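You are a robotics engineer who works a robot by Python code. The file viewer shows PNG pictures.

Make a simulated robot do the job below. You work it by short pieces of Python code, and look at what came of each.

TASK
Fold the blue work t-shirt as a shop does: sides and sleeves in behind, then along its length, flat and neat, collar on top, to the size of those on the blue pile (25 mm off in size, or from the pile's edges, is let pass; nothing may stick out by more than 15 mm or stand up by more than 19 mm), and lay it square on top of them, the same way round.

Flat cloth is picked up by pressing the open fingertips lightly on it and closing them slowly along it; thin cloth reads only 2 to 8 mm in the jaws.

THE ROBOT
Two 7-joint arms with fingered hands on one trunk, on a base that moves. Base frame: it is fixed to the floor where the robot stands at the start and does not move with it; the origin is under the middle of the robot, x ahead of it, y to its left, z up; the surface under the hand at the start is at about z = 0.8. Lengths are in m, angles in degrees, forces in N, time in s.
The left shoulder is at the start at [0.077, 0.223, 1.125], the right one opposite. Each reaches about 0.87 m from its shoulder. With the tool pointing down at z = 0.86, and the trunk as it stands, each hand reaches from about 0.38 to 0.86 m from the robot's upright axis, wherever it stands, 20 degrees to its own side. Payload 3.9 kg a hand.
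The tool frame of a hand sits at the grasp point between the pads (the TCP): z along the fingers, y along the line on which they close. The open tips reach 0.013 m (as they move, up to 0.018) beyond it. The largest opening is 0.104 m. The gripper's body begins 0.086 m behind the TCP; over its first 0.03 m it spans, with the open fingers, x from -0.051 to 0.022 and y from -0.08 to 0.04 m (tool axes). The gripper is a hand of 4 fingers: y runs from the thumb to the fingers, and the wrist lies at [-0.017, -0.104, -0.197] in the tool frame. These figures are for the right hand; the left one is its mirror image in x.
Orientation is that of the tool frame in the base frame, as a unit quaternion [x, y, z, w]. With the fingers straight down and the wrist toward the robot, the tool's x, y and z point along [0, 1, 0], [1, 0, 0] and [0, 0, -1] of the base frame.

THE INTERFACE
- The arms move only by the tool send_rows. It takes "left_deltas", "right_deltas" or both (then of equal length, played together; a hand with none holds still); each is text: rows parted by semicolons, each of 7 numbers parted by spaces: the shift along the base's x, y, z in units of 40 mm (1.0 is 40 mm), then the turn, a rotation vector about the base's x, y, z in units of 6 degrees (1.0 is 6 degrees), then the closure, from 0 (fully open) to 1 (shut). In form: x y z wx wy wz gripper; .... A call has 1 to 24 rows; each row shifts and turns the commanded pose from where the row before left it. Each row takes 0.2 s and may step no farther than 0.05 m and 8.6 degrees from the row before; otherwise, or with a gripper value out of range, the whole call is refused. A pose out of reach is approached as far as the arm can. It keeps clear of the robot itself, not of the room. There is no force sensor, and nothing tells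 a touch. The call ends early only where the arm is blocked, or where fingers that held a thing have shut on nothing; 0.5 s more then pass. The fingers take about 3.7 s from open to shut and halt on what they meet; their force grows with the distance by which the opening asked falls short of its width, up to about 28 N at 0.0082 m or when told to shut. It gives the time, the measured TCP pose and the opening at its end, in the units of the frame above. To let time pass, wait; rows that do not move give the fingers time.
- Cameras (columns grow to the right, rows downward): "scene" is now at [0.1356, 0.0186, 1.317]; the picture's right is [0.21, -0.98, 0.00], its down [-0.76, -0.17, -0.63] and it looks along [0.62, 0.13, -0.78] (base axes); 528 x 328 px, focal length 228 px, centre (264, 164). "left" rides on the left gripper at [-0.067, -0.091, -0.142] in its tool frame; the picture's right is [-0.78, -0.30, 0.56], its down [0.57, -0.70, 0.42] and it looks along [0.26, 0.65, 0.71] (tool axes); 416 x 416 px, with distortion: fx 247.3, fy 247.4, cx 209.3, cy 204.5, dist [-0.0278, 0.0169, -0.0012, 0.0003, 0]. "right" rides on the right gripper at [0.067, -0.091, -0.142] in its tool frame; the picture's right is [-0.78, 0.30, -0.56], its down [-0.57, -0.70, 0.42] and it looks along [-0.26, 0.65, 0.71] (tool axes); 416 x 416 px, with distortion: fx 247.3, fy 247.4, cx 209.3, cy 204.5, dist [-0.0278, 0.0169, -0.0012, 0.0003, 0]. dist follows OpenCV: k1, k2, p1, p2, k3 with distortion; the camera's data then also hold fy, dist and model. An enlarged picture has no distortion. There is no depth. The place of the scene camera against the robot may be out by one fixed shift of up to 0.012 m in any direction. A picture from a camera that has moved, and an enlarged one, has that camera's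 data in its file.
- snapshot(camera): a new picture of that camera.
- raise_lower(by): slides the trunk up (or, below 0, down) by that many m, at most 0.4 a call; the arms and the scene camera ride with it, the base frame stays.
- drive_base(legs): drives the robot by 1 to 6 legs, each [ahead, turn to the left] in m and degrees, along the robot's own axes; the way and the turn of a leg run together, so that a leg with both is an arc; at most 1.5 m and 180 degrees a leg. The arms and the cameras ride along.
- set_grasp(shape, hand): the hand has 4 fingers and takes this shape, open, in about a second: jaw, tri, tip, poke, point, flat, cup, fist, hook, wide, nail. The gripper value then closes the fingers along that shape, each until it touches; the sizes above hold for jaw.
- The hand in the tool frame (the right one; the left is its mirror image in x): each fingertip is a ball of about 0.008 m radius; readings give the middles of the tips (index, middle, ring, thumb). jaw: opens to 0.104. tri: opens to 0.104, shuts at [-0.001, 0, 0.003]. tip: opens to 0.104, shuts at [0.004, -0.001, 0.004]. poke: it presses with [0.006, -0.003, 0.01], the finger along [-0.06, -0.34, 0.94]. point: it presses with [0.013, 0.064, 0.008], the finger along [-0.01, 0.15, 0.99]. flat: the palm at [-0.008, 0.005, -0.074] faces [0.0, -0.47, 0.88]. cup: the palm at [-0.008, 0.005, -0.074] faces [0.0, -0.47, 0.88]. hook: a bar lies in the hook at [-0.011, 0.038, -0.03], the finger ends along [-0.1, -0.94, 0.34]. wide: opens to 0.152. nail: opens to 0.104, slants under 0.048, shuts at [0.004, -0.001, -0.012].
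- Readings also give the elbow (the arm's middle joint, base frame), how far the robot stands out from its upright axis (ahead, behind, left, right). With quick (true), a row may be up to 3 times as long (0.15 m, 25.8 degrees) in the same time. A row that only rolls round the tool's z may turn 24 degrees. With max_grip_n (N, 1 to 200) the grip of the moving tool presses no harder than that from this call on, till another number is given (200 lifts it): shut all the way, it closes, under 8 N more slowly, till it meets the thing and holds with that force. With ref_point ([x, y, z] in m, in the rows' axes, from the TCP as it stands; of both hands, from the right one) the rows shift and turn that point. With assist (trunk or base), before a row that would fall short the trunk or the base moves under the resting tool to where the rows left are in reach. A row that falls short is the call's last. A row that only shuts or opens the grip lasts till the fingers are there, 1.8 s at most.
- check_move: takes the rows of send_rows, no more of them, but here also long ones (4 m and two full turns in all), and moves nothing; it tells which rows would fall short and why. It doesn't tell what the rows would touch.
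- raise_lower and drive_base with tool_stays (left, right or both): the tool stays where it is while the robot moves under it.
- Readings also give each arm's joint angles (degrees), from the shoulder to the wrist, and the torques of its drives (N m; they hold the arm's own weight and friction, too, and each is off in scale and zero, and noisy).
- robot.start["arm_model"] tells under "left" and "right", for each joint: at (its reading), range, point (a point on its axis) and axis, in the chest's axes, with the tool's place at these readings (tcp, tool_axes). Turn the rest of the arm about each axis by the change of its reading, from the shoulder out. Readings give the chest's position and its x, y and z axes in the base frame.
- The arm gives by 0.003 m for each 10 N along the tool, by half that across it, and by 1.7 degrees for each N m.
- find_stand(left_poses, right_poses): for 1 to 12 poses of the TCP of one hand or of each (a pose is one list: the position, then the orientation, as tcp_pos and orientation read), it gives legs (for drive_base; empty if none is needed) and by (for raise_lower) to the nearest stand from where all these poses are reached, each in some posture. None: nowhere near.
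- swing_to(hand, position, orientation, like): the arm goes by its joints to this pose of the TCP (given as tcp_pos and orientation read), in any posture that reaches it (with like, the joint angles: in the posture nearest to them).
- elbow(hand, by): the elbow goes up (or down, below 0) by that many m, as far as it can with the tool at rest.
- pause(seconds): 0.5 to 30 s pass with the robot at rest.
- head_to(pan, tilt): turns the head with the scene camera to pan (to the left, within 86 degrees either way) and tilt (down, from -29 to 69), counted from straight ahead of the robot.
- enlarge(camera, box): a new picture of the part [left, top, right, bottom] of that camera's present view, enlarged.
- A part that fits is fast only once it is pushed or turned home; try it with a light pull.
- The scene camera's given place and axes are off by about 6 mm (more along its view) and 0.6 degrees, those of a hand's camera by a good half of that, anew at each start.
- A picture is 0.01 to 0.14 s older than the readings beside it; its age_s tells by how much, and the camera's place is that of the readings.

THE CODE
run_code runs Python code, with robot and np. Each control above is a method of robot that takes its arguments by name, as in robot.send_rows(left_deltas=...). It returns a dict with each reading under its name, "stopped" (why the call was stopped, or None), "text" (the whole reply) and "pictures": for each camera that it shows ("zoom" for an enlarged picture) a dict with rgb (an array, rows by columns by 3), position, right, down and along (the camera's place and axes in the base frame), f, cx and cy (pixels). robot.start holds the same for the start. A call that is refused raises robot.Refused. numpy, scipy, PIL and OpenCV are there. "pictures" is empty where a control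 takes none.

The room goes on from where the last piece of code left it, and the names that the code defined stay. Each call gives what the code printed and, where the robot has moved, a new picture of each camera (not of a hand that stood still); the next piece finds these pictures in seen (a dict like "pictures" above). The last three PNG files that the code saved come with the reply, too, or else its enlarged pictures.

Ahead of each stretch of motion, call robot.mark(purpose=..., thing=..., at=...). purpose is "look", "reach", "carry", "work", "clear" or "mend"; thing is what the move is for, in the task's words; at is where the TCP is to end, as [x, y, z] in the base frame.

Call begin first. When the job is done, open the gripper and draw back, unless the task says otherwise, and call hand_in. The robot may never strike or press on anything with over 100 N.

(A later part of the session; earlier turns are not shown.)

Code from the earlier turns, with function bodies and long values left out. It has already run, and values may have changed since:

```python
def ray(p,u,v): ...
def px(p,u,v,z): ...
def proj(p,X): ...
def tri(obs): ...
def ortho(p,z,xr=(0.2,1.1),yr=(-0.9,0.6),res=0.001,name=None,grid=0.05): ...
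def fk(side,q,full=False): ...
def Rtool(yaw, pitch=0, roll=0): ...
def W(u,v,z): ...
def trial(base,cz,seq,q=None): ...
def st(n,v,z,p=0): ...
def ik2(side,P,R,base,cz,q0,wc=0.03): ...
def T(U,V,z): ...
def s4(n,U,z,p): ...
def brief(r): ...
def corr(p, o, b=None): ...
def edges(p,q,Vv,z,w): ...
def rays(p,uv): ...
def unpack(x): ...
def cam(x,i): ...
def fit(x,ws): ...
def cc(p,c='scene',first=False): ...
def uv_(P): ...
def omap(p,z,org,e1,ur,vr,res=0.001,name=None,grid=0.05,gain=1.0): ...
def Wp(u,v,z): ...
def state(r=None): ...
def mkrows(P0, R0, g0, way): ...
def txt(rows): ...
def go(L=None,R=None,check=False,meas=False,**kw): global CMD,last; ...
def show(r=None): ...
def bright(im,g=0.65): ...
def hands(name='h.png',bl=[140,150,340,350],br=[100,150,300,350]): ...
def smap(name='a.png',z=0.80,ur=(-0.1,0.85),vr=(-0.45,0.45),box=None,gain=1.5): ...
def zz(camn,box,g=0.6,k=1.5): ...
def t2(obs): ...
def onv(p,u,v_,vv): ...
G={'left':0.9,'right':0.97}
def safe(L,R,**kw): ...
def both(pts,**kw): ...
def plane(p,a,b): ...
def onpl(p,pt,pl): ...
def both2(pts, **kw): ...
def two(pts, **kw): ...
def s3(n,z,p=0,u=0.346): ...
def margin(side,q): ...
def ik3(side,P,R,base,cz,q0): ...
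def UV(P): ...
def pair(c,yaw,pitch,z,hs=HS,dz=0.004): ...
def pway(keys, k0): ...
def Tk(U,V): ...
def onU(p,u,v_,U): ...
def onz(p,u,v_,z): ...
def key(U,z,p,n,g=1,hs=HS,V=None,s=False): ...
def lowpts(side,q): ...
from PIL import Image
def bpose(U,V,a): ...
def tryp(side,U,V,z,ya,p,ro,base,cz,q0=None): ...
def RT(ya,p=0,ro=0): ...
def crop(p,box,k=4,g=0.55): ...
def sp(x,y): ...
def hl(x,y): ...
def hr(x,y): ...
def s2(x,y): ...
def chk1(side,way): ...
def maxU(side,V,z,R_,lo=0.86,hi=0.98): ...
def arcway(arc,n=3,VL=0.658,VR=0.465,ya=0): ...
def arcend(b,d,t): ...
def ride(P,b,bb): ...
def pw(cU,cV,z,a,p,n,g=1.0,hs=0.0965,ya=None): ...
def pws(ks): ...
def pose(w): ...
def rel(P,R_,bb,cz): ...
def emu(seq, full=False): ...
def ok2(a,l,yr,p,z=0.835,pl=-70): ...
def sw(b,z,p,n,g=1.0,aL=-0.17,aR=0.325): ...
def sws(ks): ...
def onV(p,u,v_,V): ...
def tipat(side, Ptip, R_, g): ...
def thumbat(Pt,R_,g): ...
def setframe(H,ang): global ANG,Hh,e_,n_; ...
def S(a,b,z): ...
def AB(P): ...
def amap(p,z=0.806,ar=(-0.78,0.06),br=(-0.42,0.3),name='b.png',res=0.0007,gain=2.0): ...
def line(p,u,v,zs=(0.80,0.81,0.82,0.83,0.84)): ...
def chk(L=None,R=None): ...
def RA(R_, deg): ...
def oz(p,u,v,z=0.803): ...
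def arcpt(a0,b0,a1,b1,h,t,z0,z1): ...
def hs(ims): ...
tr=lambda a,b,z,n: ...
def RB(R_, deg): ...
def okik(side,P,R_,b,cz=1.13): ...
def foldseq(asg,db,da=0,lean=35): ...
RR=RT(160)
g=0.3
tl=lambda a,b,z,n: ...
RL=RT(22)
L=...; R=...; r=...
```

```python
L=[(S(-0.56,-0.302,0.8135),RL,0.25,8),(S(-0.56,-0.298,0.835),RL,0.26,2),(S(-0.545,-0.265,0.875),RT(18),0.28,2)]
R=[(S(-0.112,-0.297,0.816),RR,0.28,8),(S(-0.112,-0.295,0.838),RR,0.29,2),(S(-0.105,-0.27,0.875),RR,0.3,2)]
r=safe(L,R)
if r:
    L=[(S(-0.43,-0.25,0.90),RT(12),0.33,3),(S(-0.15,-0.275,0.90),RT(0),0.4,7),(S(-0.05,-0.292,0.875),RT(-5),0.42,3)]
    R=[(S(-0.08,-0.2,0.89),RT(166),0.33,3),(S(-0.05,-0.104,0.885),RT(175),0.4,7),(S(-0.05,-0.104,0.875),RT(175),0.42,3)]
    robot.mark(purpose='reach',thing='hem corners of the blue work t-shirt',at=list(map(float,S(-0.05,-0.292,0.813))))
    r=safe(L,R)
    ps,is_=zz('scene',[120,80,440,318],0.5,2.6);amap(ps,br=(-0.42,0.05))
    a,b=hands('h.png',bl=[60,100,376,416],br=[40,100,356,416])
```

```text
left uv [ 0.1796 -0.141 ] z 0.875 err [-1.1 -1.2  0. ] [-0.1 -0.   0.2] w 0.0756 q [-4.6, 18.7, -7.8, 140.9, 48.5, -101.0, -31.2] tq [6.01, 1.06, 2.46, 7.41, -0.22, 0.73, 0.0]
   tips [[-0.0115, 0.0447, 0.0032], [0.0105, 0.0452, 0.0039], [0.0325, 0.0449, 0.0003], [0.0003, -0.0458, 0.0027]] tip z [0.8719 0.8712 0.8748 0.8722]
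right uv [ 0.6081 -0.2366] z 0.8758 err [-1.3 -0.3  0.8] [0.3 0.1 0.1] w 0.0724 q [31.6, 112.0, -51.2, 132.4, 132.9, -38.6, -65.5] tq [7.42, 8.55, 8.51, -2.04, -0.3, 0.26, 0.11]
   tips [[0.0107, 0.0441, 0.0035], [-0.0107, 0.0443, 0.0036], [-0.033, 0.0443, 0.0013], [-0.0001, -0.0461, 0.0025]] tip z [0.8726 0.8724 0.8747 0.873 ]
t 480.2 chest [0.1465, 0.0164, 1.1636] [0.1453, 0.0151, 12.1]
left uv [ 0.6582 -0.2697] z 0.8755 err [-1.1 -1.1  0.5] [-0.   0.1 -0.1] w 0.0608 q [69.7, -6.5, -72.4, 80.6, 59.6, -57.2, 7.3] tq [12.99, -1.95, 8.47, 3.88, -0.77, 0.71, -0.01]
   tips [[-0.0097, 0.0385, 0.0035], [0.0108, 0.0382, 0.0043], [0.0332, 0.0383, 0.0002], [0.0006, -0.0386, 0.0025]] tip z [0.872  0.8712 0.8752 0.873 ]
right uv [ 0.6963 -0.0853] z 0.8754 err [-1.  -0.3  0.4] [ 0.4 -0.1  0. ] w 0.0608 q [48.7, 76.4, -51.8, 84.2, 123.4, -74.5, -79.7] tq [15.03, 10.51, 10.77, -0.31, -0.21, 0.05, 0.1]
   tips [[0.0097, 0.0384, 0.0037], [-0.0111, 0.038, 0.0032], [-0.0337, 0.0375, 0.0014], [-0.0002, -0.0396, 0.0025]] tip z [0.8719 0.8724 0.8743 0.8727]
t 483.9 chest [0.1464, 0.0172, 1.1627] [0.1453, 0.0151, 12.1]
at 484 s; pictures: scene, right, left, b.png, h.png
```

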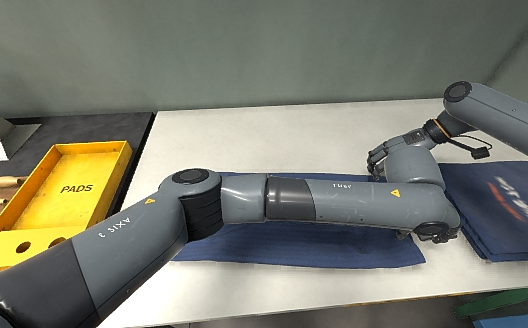

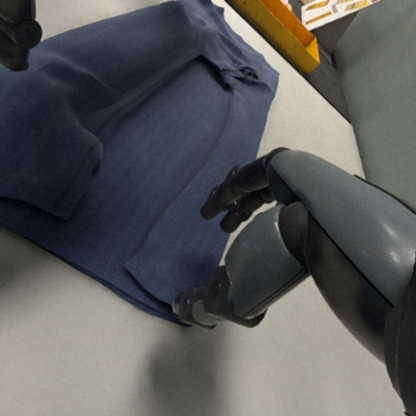

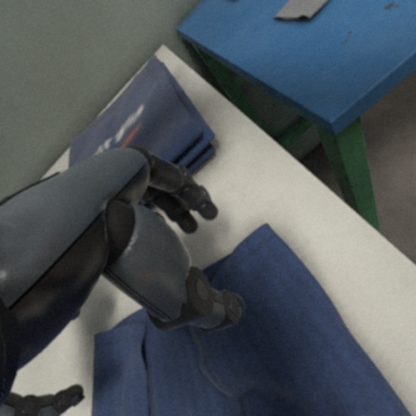

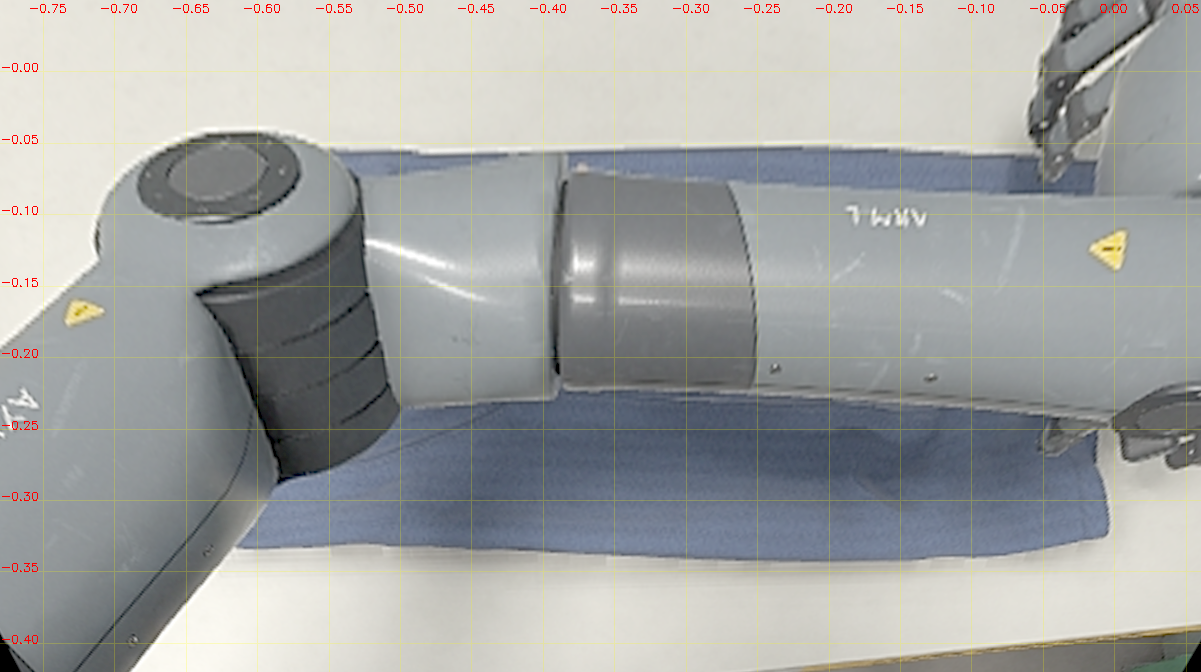

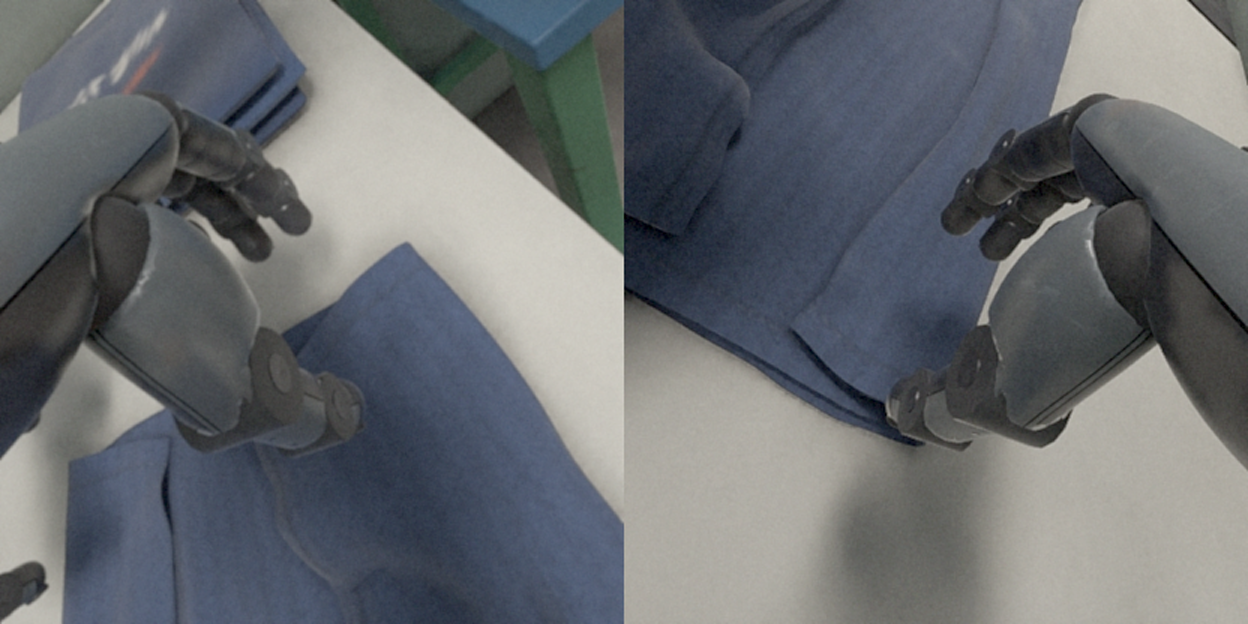

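```python
A_=cc(a,'left');B_=cc(b,'right')
for nm,u,v,z in [('near corner',408,243,0.808),('near flap hem',335,303,0.812),('panel hem',285,333,0.802),('far corner',68,462,0.808),('far flap corner',168,437,0.806),('far edge',63,620,0.808),('near edge',560,450,0.808)]: print('L',nm,oz(A_,u/1.5,v/1.5,z))
for nm,u,v,z in [('far flap corner',792,327,0.808),('flap hem',885,400,0.815),('panel hem',760,370,0.803),('panel hem2',915,445,0.803),('near flap corner',683,235,0.812),('far edge',998,268,0.808),('far edge',1078,5,0.808)]: print('R',nm,oz(B_,(u-624)/1.5,v/1.5,z))
X,e=tri([(A_,168/1.5,437/1.5),(B_,(792-624)/1.5,327/1.5)]);print(AB(X[None]),e)
```

```text
L near corner [-0.009  -0.3213  0.808 ]
L near flap hem [-0.0181 -0.2741  0.812 ]
L panel hem [-0.0116 -0.2362  0.802 ]
L far corner [-0.0104 -0.0612  0.808 ]
L far flap corner [-0.0306 -0.1463  0.806 ]
L far edge [-0.0909 -0.0603  0.808 ]
L near edge [-0.1144 -0.3313  0.808 ]
R far flap corner [-0.0335 -0.1411  0.808 ]
R flap hem [-0.0243 -0.0907  0.815 ]
R panel hem [-0.0134 -0.1424  0.803 ]
R panel hem2 [-0.0175 -0.0635  0.803 ]
R near flap corner [-0.0415 -0.1989  0.812 ]
R far edge [-0.1273 -0.0529  0.808 ]
R far edge [-0.4908 -0.057   0.808 ]
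[[-0.0319 -0.143   0.8057]] [array([-2.4,  3.2]), array([-4.8,  1.3])]
at 484 s; pictures: none, as the robot has not moved
```

```python
RL=RT(-5);RR=RT(175)
L=[(S(-0.064,-0.295,0.835),RL,0.42,3),(S(-0.064,-0.295,0.8115),RL,0.42,4)]
R=[(S(-0.069,-0.104,0.838),RR,0.42,3),(S(-0.069,-0.104,0.8165),RR,0.42,4)]
r=safe(L,R)
a,b=hands('h.png',bl=[130,140,350,360],br=[70,140,290,360])
```

```text
left uv [ 0.6446 -0.2701] z 0.8133 err [-1.2 -1.9  1.8] [-0.2 -0.1 -0.1] w 0.0608 q [79.9, -2.4, -90.7, 80.4, 67.0, -37.9, 16.2] tq [12.36, 1.76, 7.56, 1.84, -0.65, 0.49, 0.09]
   tips [[-0.0097, 0.0385, 0.0035], [0.0108, 0.0382, 0.0043], [0.0332, 0.0383, 0.0002], [0.0006, -0.0386, 0.0025]] tip z [0.8099 0.8092 0.8133 0.8106]
right uv [ 0.6774 -0.0816] z 0.819 err [-1.3 -0.1  2.5] [ 0.3 -0.2  0. ] w 0.0608 q [46.2, 71.3, -54.4, 82.5, 120.2, -69.2, -81.3] tq [13.46, 9.35, 8.95, 0.49, -0.23, 0.06, 0.12]
   tips [[0.0091, 0.037, 0.0038], [-0.0111, 0.038, 0.0032], [-0.0332, 0.0385, 0.0004], [-0.0002, -0.0396, 0.0025]] tip z [0.8153 0.816  0.8189 0.8164]
t 485.8 chest [0.1456, 0.0169, 1.1632] [0.1453, 0.0151, 12.1]
at 486 s; pictures: scene, right, left, h.png
```

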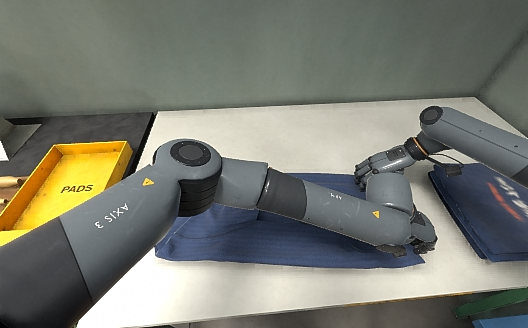

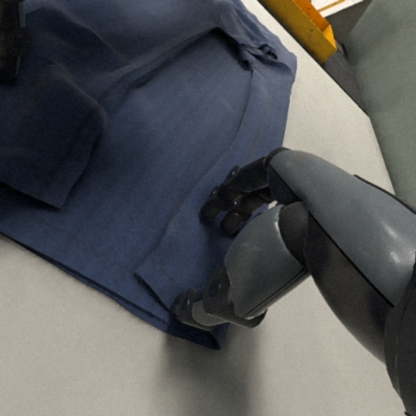

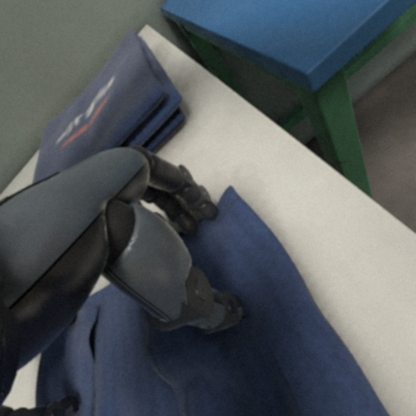

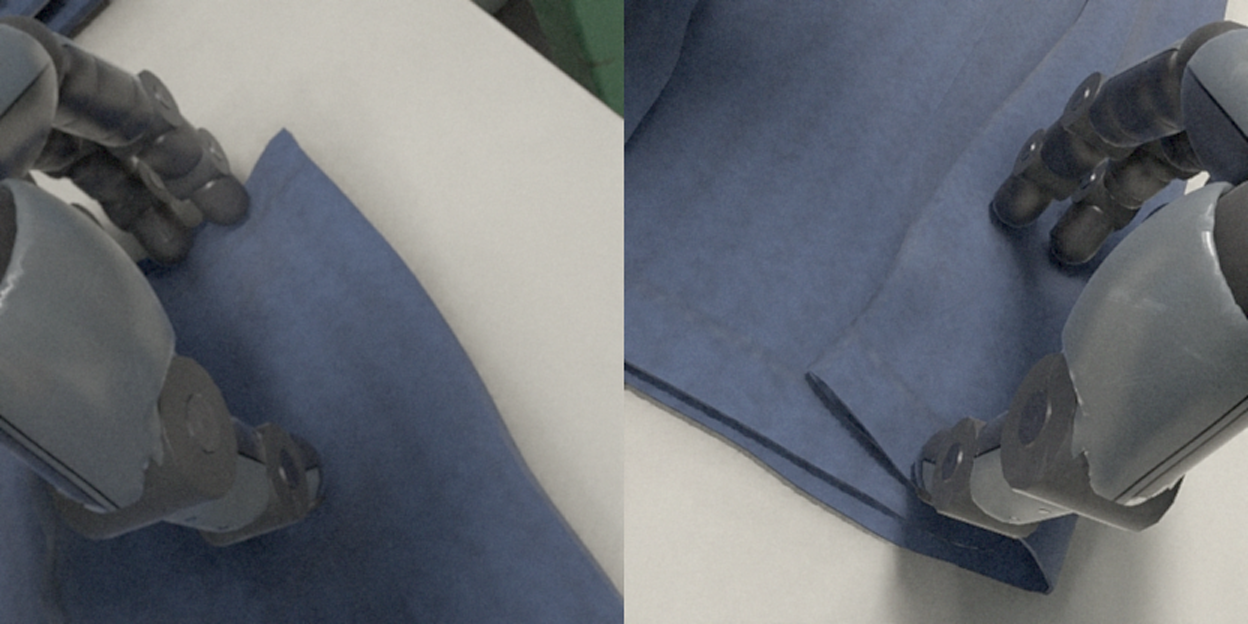

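```python
L=[(S(-0.064,-0.295,0.811),RL,1.0,13),(S(-0.064,-0.295,0.811),RL,1.0,2),(S(-0.07,-0.295,0.86),RB(RL,3),1,5)]
R=[(S(-0.069,-0.104,0.8165),RR,1.0,13),(S(-0.069,-0.104,0.8165),RR,1.0,2),(S(-0.075,-0.104,0.863),RB(RR,3),1,5)]
robot.mark(purpose='work',thing='hem half of the blue work t-shirt',at=list(map(float,S(-0.53,-0.295,0.84))))
r=safe(L,R)
a,b=hands('h.png',bl=[60,100,376,416],br=[40,100,356,416])
ps,is_=zz('scene',[120,80,440,318],0.5,2.6);amap(ps,br=(-0.42,0.05))
```

```text
left uv [ 0.6372 -0.2685] z 0.8615 err [-1.5 -0.4  1.5] [-0.1 -0.2  0.1] w 0.0036 q [81.3, 3.6, -86.7, 89.4, 65.0, -39.7, 19.3] tq [12.76, 1.94, 9.38, 1.85, -0.86, 0.81, 0.03]
   tips [[-0.0084, 0.0114, 0.0037], [0.012, 0.0111, 0.0035], [0.0299, 0.0051, -0.0001], [-0.001, -0.0055, 0.001]] tip z [0.8584 0.8586 0.8619 0.8602]
right uv [ 0.6724 -0.0805] z 0.8632 err [-1.1 -0.9  0.2] [ 0.2  0.2 -0.1] w 0.0088 q [49.1, 74.9, -53.4, 88.6, 118.4, -71.3, -74.2] tq [15.34, 9.55, 10.85, -0.52, -0.38, 0.07, 0.09]
   tips [[0.0079, 0.0135, 0.0035], [-0.011, 0.0139, 0.0034], [-0.0306, 0.0104, 0.0009], [0.0009, -0.0064, 0.0009]] tip z [0.8591 0.8591 0.8617 0.8626]
t 493.7 chest [0.1464, 0.0169, 1.1633] [0.1453, 0.0151, 12.1]
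at 494 s; pictures: scene, right, left, h.png, b.png
```

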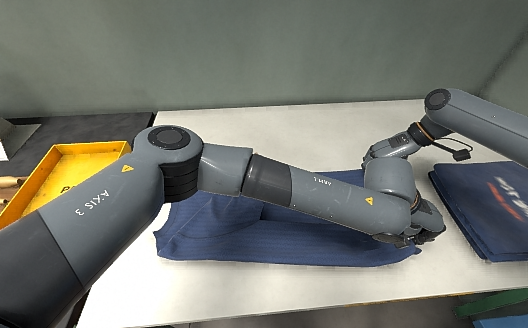

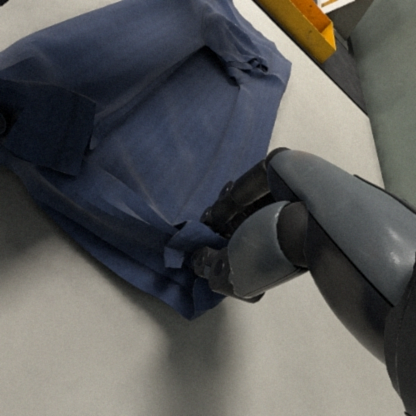

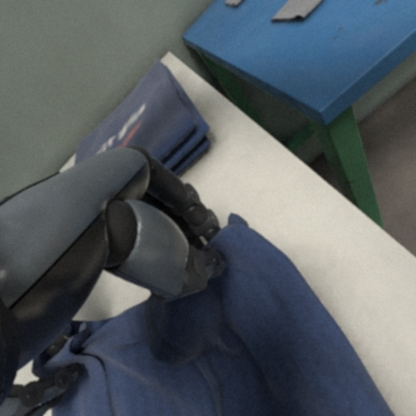

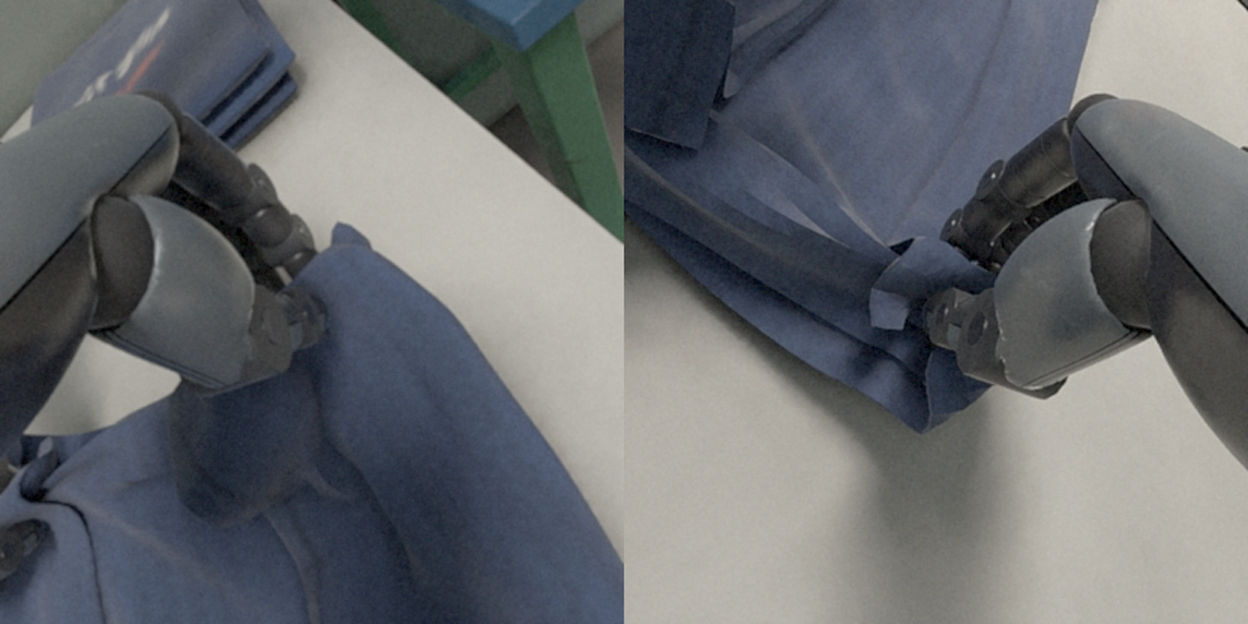

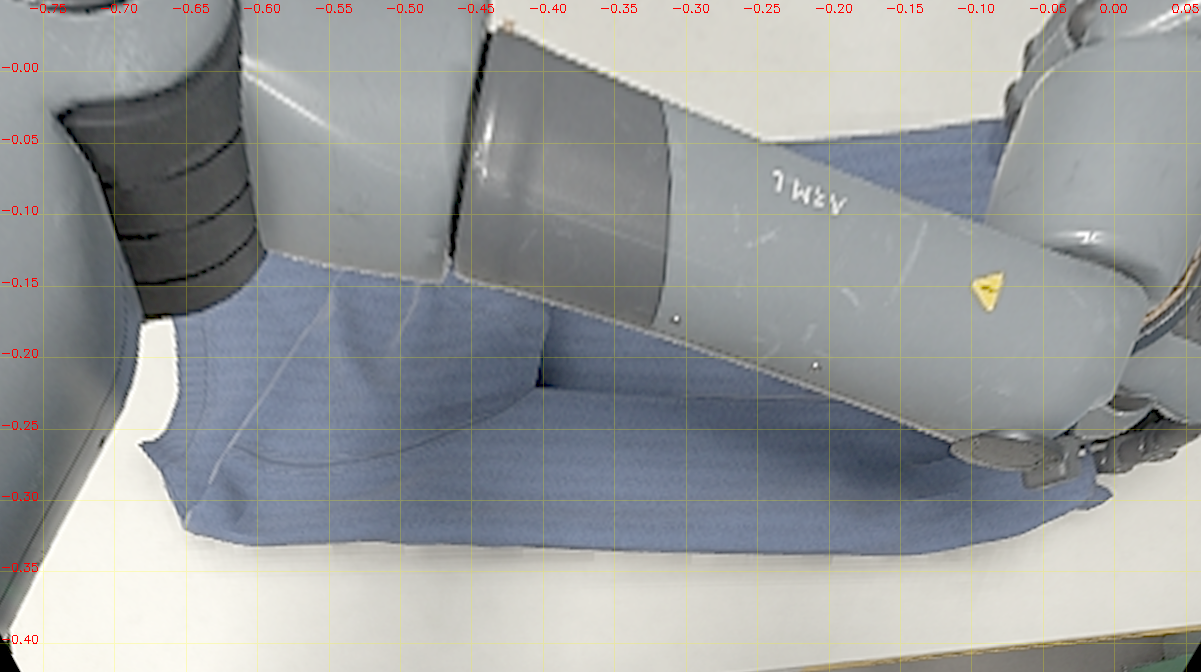

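```python
q1,j1=zz('right',[0,30,200,230],0.45,2.2)
q2,j2=zz('left',[130,180,290,340],0.45,2.2)
Image.fromarray(hs([j1,j2])).save('z.png')
q3,j3=zz('scene',[350,200,450,275],0.45,2.0);Image.fromarray(j3).save('z2.png')
```

```text
at 494 s; pictures: z.png, z2.png
```

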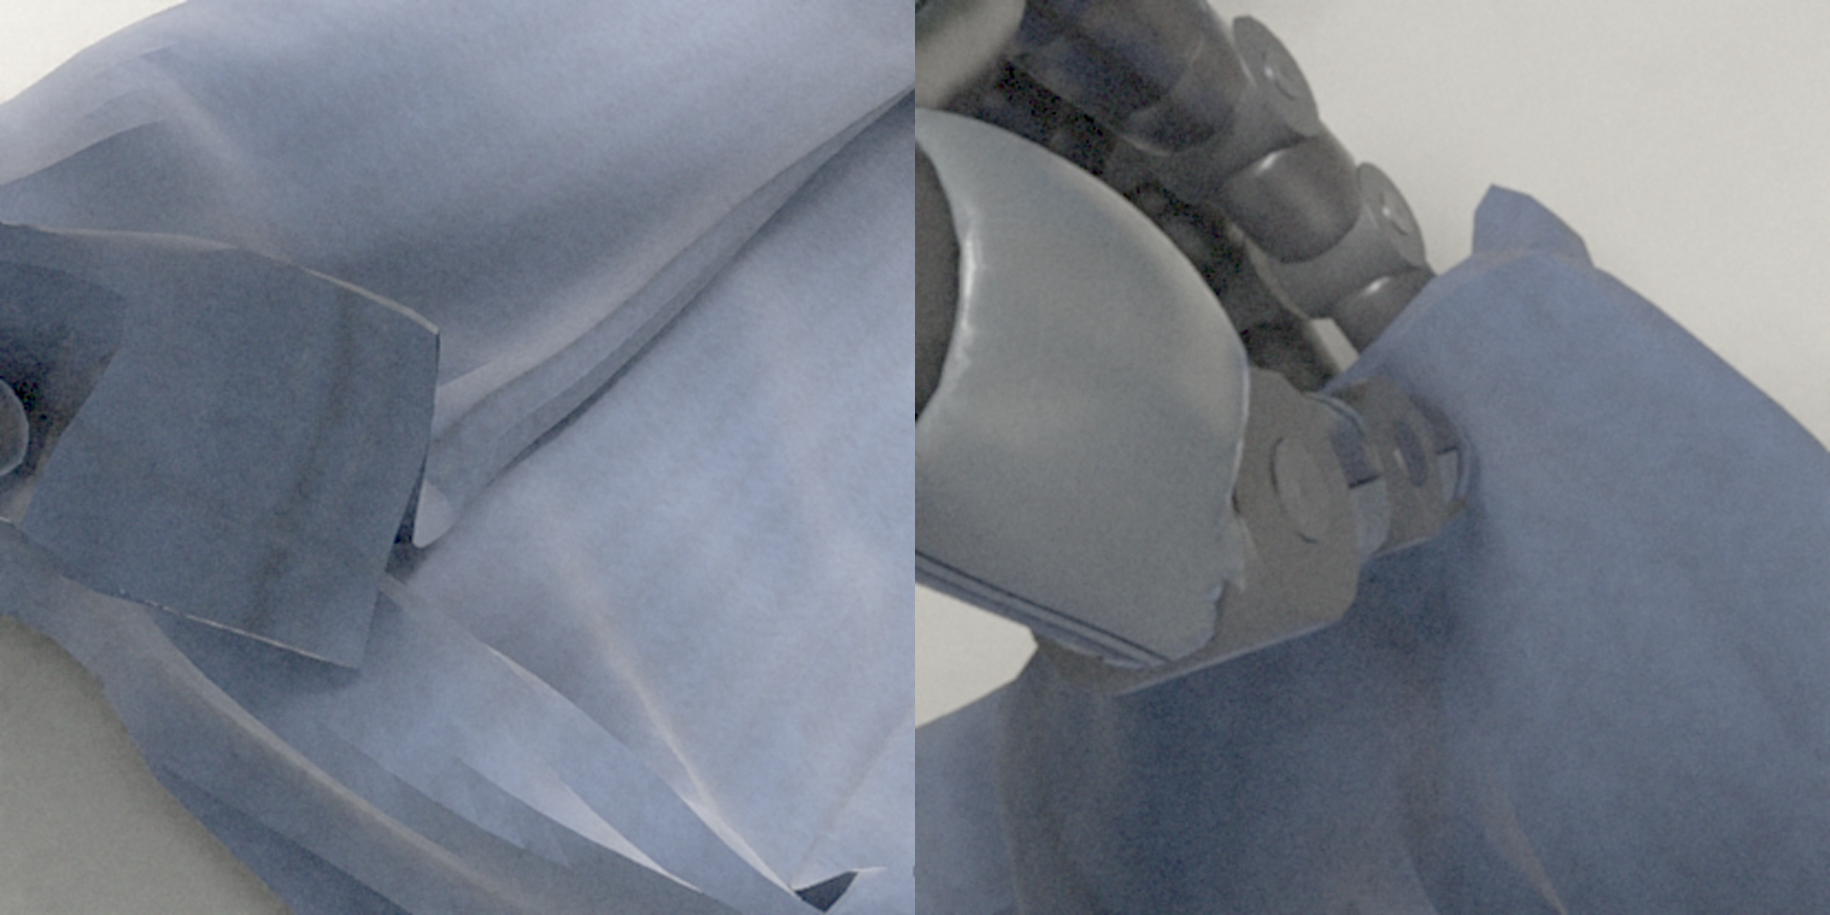

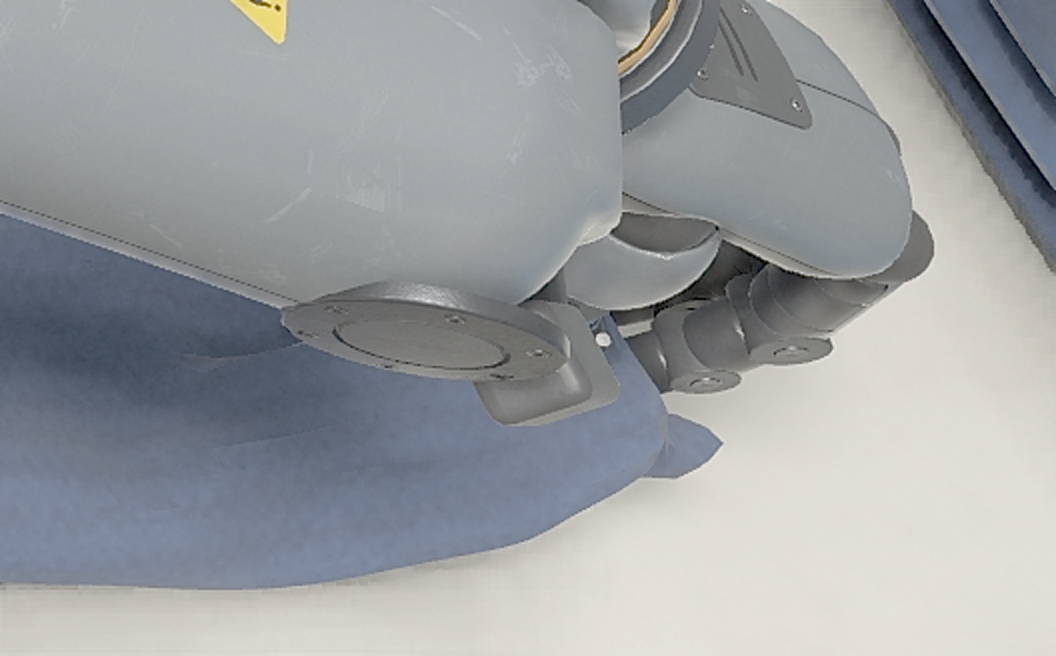

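```python
bl,br=-0.297,-0.102
pts=[(-0.10,0.90,6,2),(-0.16,0.947,10,2),(-0.24,0.978,14,3),(-0.33,0.988,19,3),(-0.38,0.98,22,2)]
L=[(S(a_+0.003,bl,z-0.002),RB(RL,le),1,n) for a_,z,le,n in pts]
R=[(S(a_-0.002,br,z),RB(RR,le),1,n) for a_,z,le,n in pts]
r=safe(L,R)
if r:
    a,b=hands('h.png',bl=[0,0,416,416],br=[0,0,416,416])
    ps,is_=zz('scene',[100,80,440,318],0.5,2.6);Image.fromarray(is_).save('z.png')
```

```text
left uv [ 0.3365 -0.2064] z 0.9788 err [-0.8 -0.2  0.8] [-0.1 -0.3 -0.3] w 0.0036 q [18.3, 43.2, -25.2, 143.7, 81.2, -67.3, -20.5] tq [9.36, 2.99, 5.36, 4.88, -0.28, 0.85, 0.16]
   tips [[-0.0084, 0.0114, 0.0037], [0.0108, 0.0124, 0.0039], [0.0299, 0.0048, 0.001], [-0.0008, -0.0049, 0.0008]] tip z [0.9797 0.9799 0.9798 0.9762]
right uv [ 0.3725 -0.0143] z 0.9801 err [-0.4 -0.6  0.1] [0.2 0.1 0. ] w 0.0068 q [80.8, 42.2, -65.8, 95.0, 95.2, -80.7, -21.6] tq [18.51, 5.05, 11.77, -0.3, -0.8, 0.35, 0.06]
   tips [[0.0079, 0.0135, 0.0035], [-0.0107, 0.013, 0.0035], [-0.0294, 0.0082, 0.001], [0.0006, -0.0069, 0.0009]] tip z [0.9719 0.972  0.9761 0.9818]
t 497.3 chest [0.1467, 0.0165, 1.1639] [0.1453, 0.0151, 12.1]
at 498 s; pictures: scene, right, left, h.png, z.png
```

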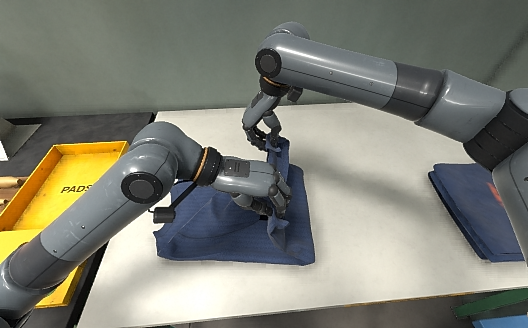

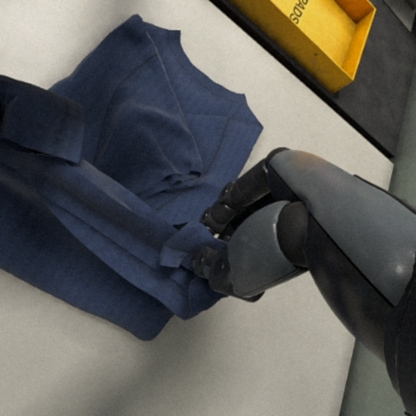

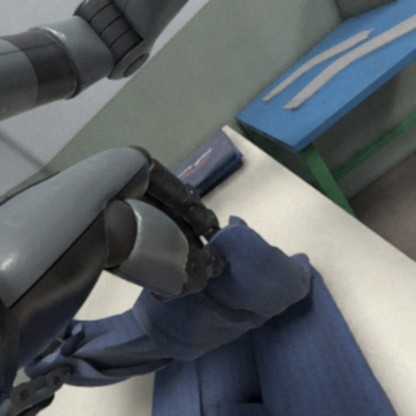

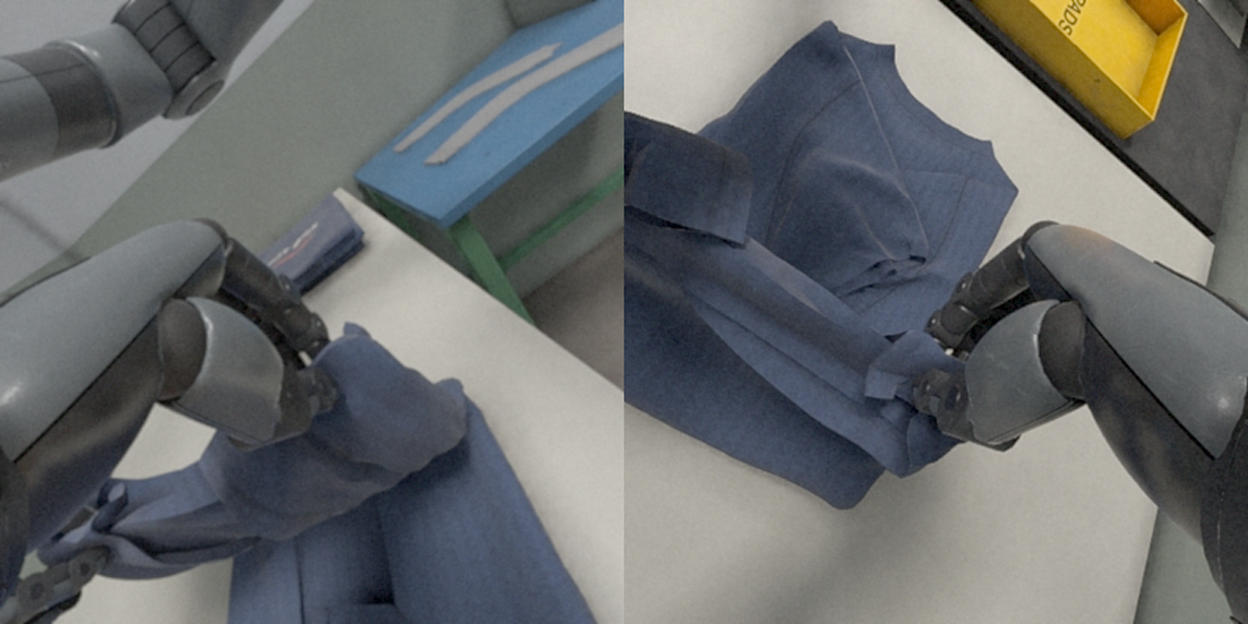

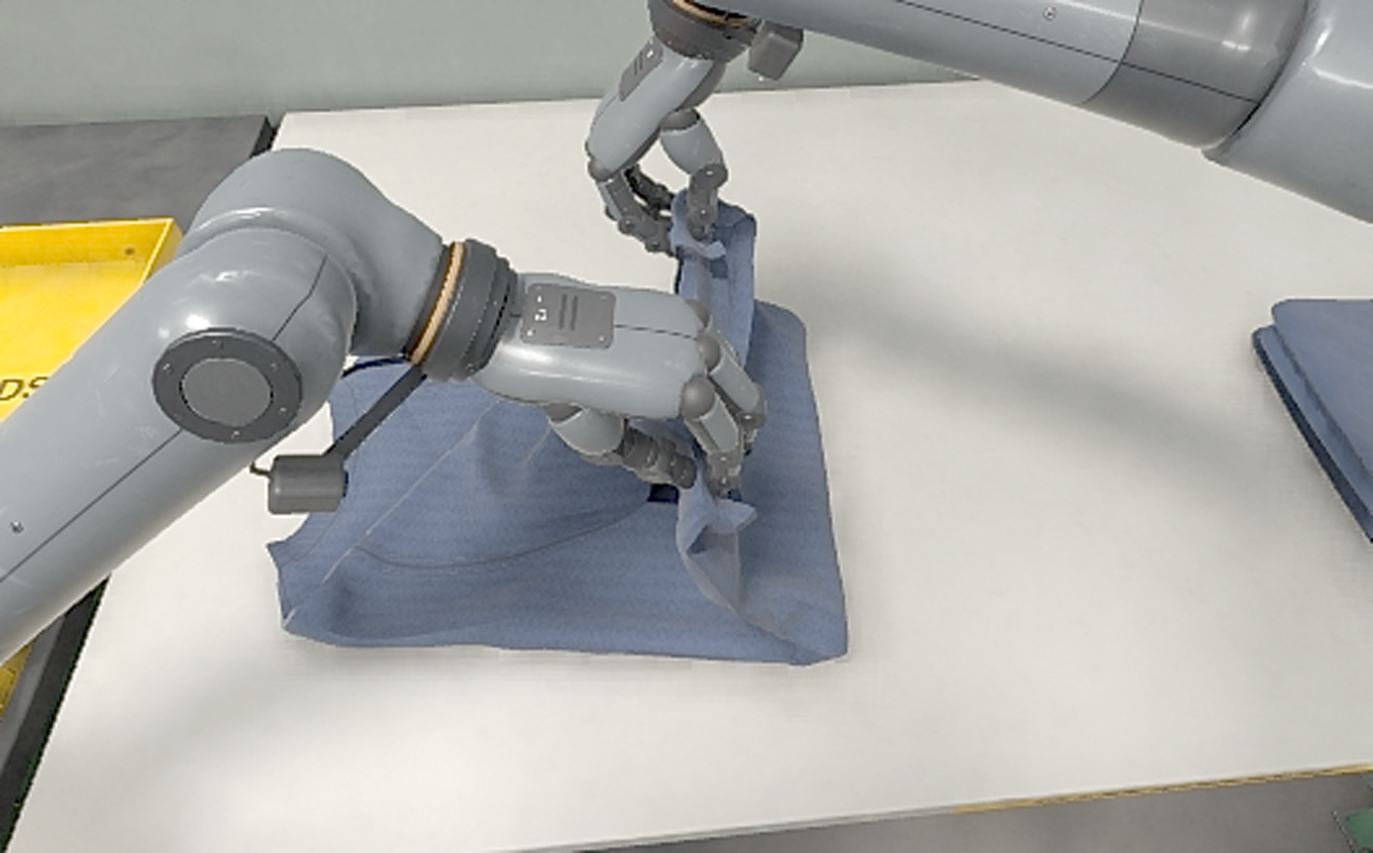

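```python
pts=[(-0.44,0.955,26,2),(-0.49,0.915,30,2),(-0.515,0.872,33,3)]
L=[(S(a_+0.003,bl,z-0.002),RB(RL,le),1,n) for a_,z,le,n in pts]
R=[(S(a_-0.002,br,z),RB(RR,le),1,n) for a_,z,le,n in pts]
r=safe(L,R)
if r:
    a,b=hands('h.png',bl=[0,0,416,416],br=[0,0,416,416])
    ps,is_=zz('scene',[120,130,380,300],0.5,2.6);Image.fromarray(is_).save('z.png');amap(ps,z=0.812,ar=(-0.76,-0.2),br=(-0.4,0.02),res=0.0005)
```

```text
left uv [ 0.2044 -0.1783] z 0.8711 err [-0.7 -0.2  1.1] [-0.1 -0.3  0.1] w 0.0032 q [-11.9, 37.1, -0.6, 130.3, 102.8, -78.1, -63.1] tq [5.76, 4.94, 4.31, 6.85, 0.53, 0.49, 0.14]
   tips [[-0.0084, 0.0114, 0.0037], [0.0108, 0.0124, 0.0039], [0.0299, 0.0048, 0.001], [-0.0008, -0.0049, 0.0008]] tip z [0.8742 0.8747 0.873  0.8677]
right uv [0.2398 0.0131] z 0.8729 err [-1.1 -0.2  0.9] [ 0.1  0.2 -0.2] w 0.0068 q [85.8, 6.3, -78.5, 59.4, 87.9, -78.6, -20.7] tq [18.82, 4.5, 8.77, -0.25, -0.94, 0.12, 0.09]
   tips [[0.0081, 0.0122, 0.004], [-0.0108, 0.0118, 0.0037], [-0.0294, 0.0082, 0.001], [0.0006, -0.0069, 0.0009]] tip z [0.8629 0.8633 0.8675 0.8759]
t 502.2 chest [0.1463, 0.0165, 1.1636] [0.1453, 0.0151, 12.1]
at 503 s; pictures: scene, right, left, h.png, z.png, b.png
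```

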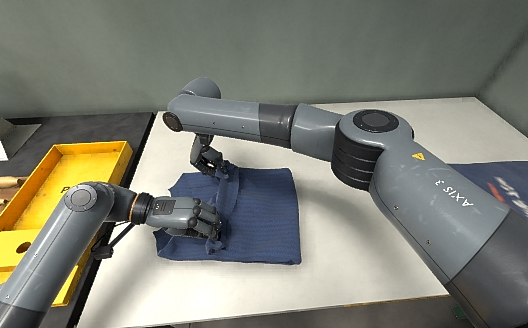

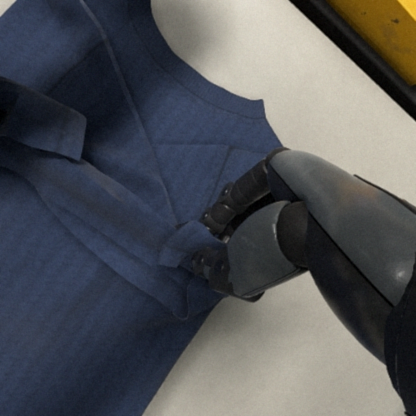

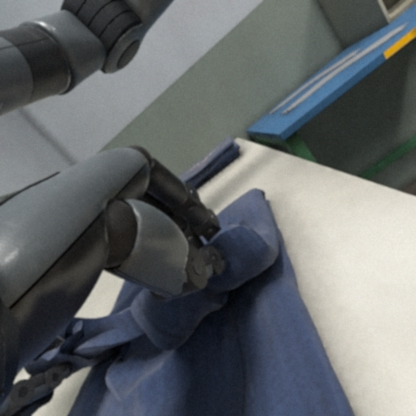

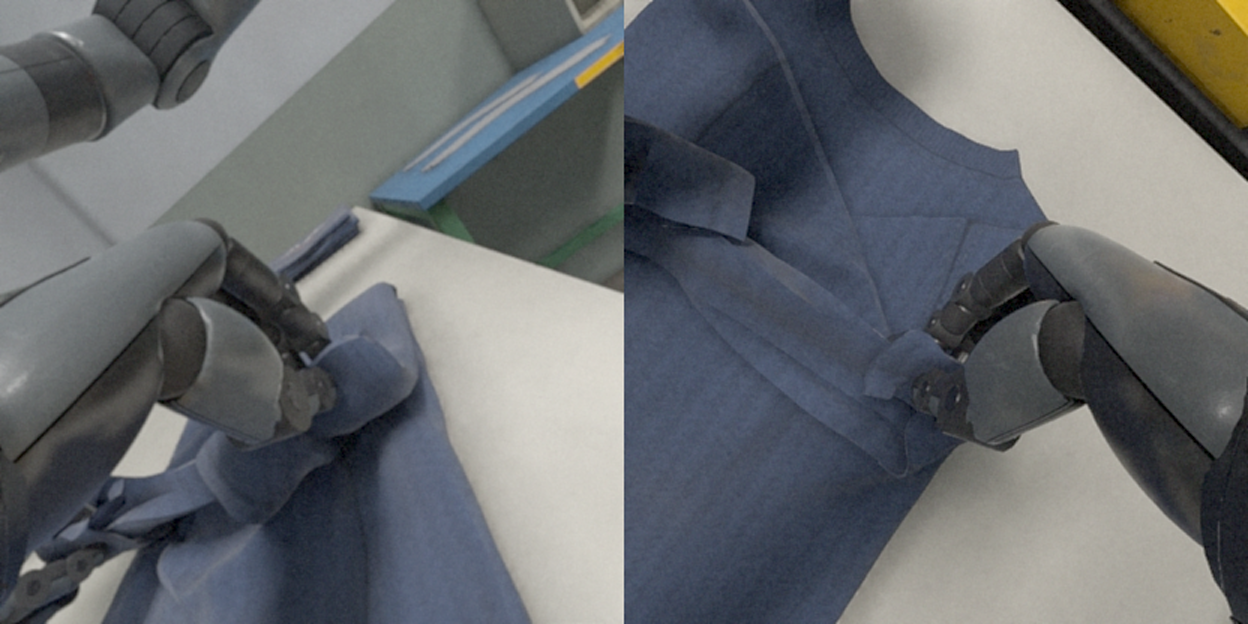

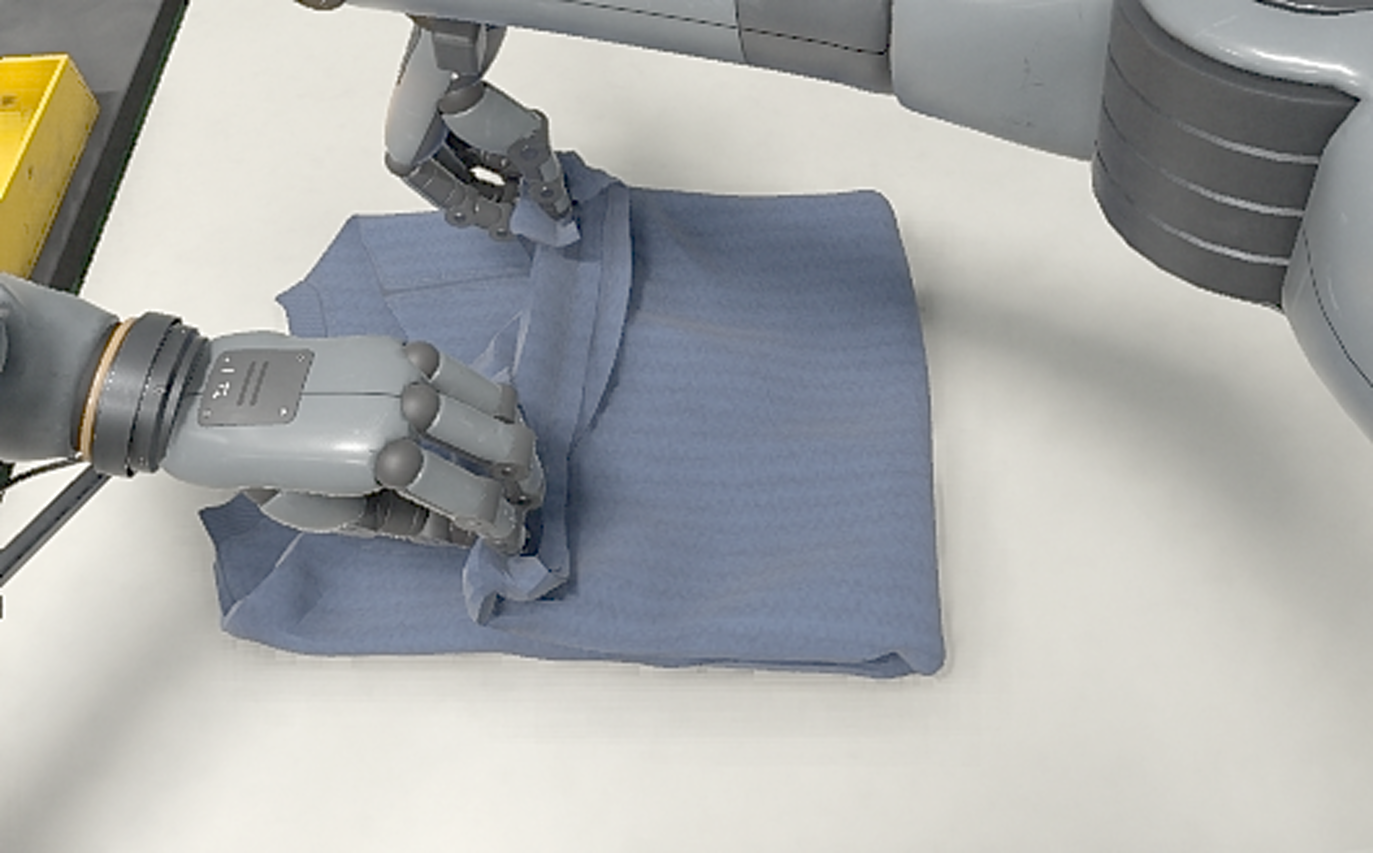

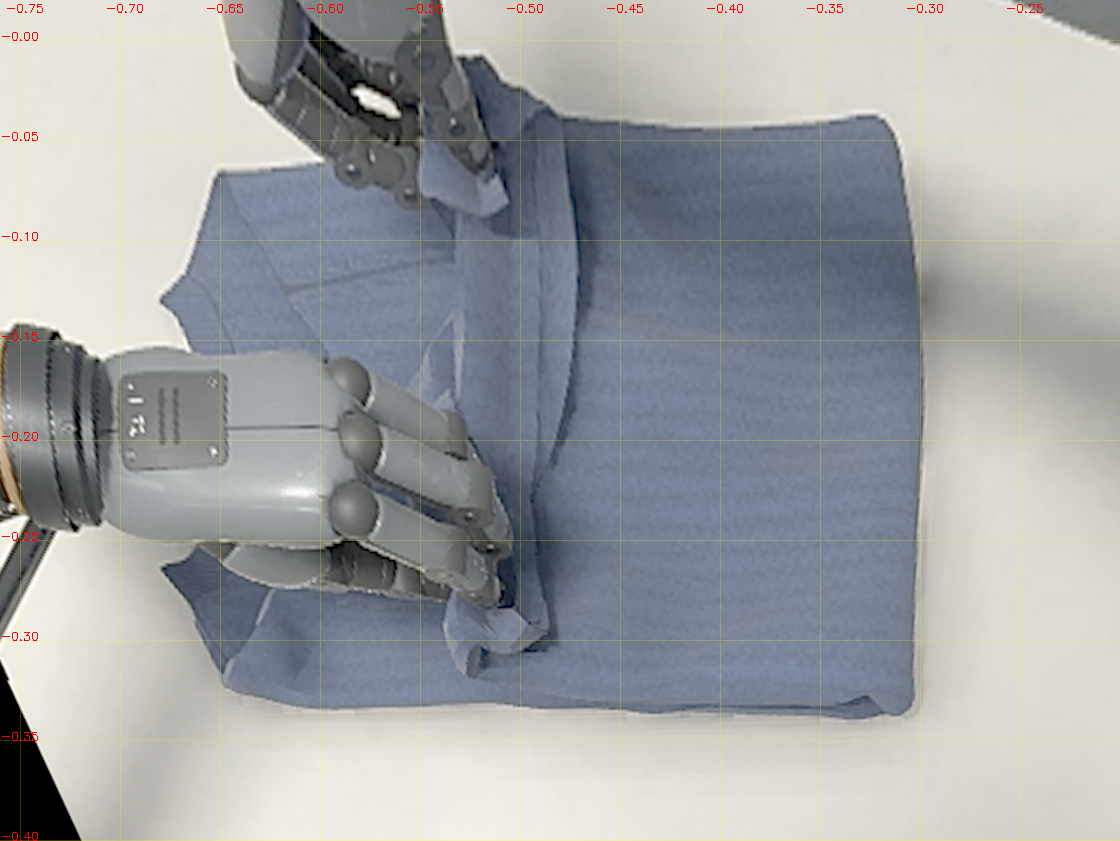

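```python
pts=[(-0.55,0.868,34,3),(-0.569,0.846,35,3)]
L=[(S(a_+0.001,bl,z-0.002),RB(RL,le),1,n) for a_,z,le,n in pts]
R=[(S(a_+0.002,br,z+0.002),RB(RR,le-3),1,n) for a_,z,le,n in pts]
r=safe(L,R)
if r:
    a,b=hands('h.png',bl=[0,0,416,416],br=[0,0,416,416])
    ps,is_=zz('scene',[120,130,380,300],0.5,2.6);Image.fromarray(is_).save('z.png');amap(ps,z=0.812,ar=(-0.76,-0.2),br=(-0.4,0.02),res=0.0005)
```

```text
left uv [ 0.1491 -0.1671] z 0.8448 err [-1.3  0.2  0.8] [ 0.1 -0.3  0. ] w 0.0032 q [-14.3, 37.5, 5.5, 121.9, 109.4, -84.2, -72.7] tq [4.58, 6.4, 5.26, 6.48, 0.7, 0.14, 0.06]
   tips [[-0.0084, 0.0114, 0.0037], [0.0108, 0.0124, 0.0039], [0.0299, 0.0048, 0.001], [-0.0008, -0.0049, 0.0008]] tip z [0.8483 0.8488 0.8468 0.8413]
right uv [0.1902 0.0241] z 0.8478 err [-0.7  0.6 -0.2] [ 0.3 -0.1  0.1] w 0.0068 q [88.6, -10.5, -80.6, 34.7, 91.7, -74.9, -29.0] tq [18.4, 4.88, 5.4, -0.76, -0.93, 0.23, 0.08]
   tips [[0.0081, 0.0122, 0.004], [-0.0108, 0.0118, 0.0037], [-0.0294, 0.0082, 0.001], [0.0006, -0.0069, 0.0009]] tip z [0.838  0.8384 0.8426 0.8507]
t 506.9 chest [0.1467, 0.0175, 1.1642] [0.1453, 0.0151, 12.1]
at 508 s; pictures: scene, right, left, h.png, z.png, b.png
```

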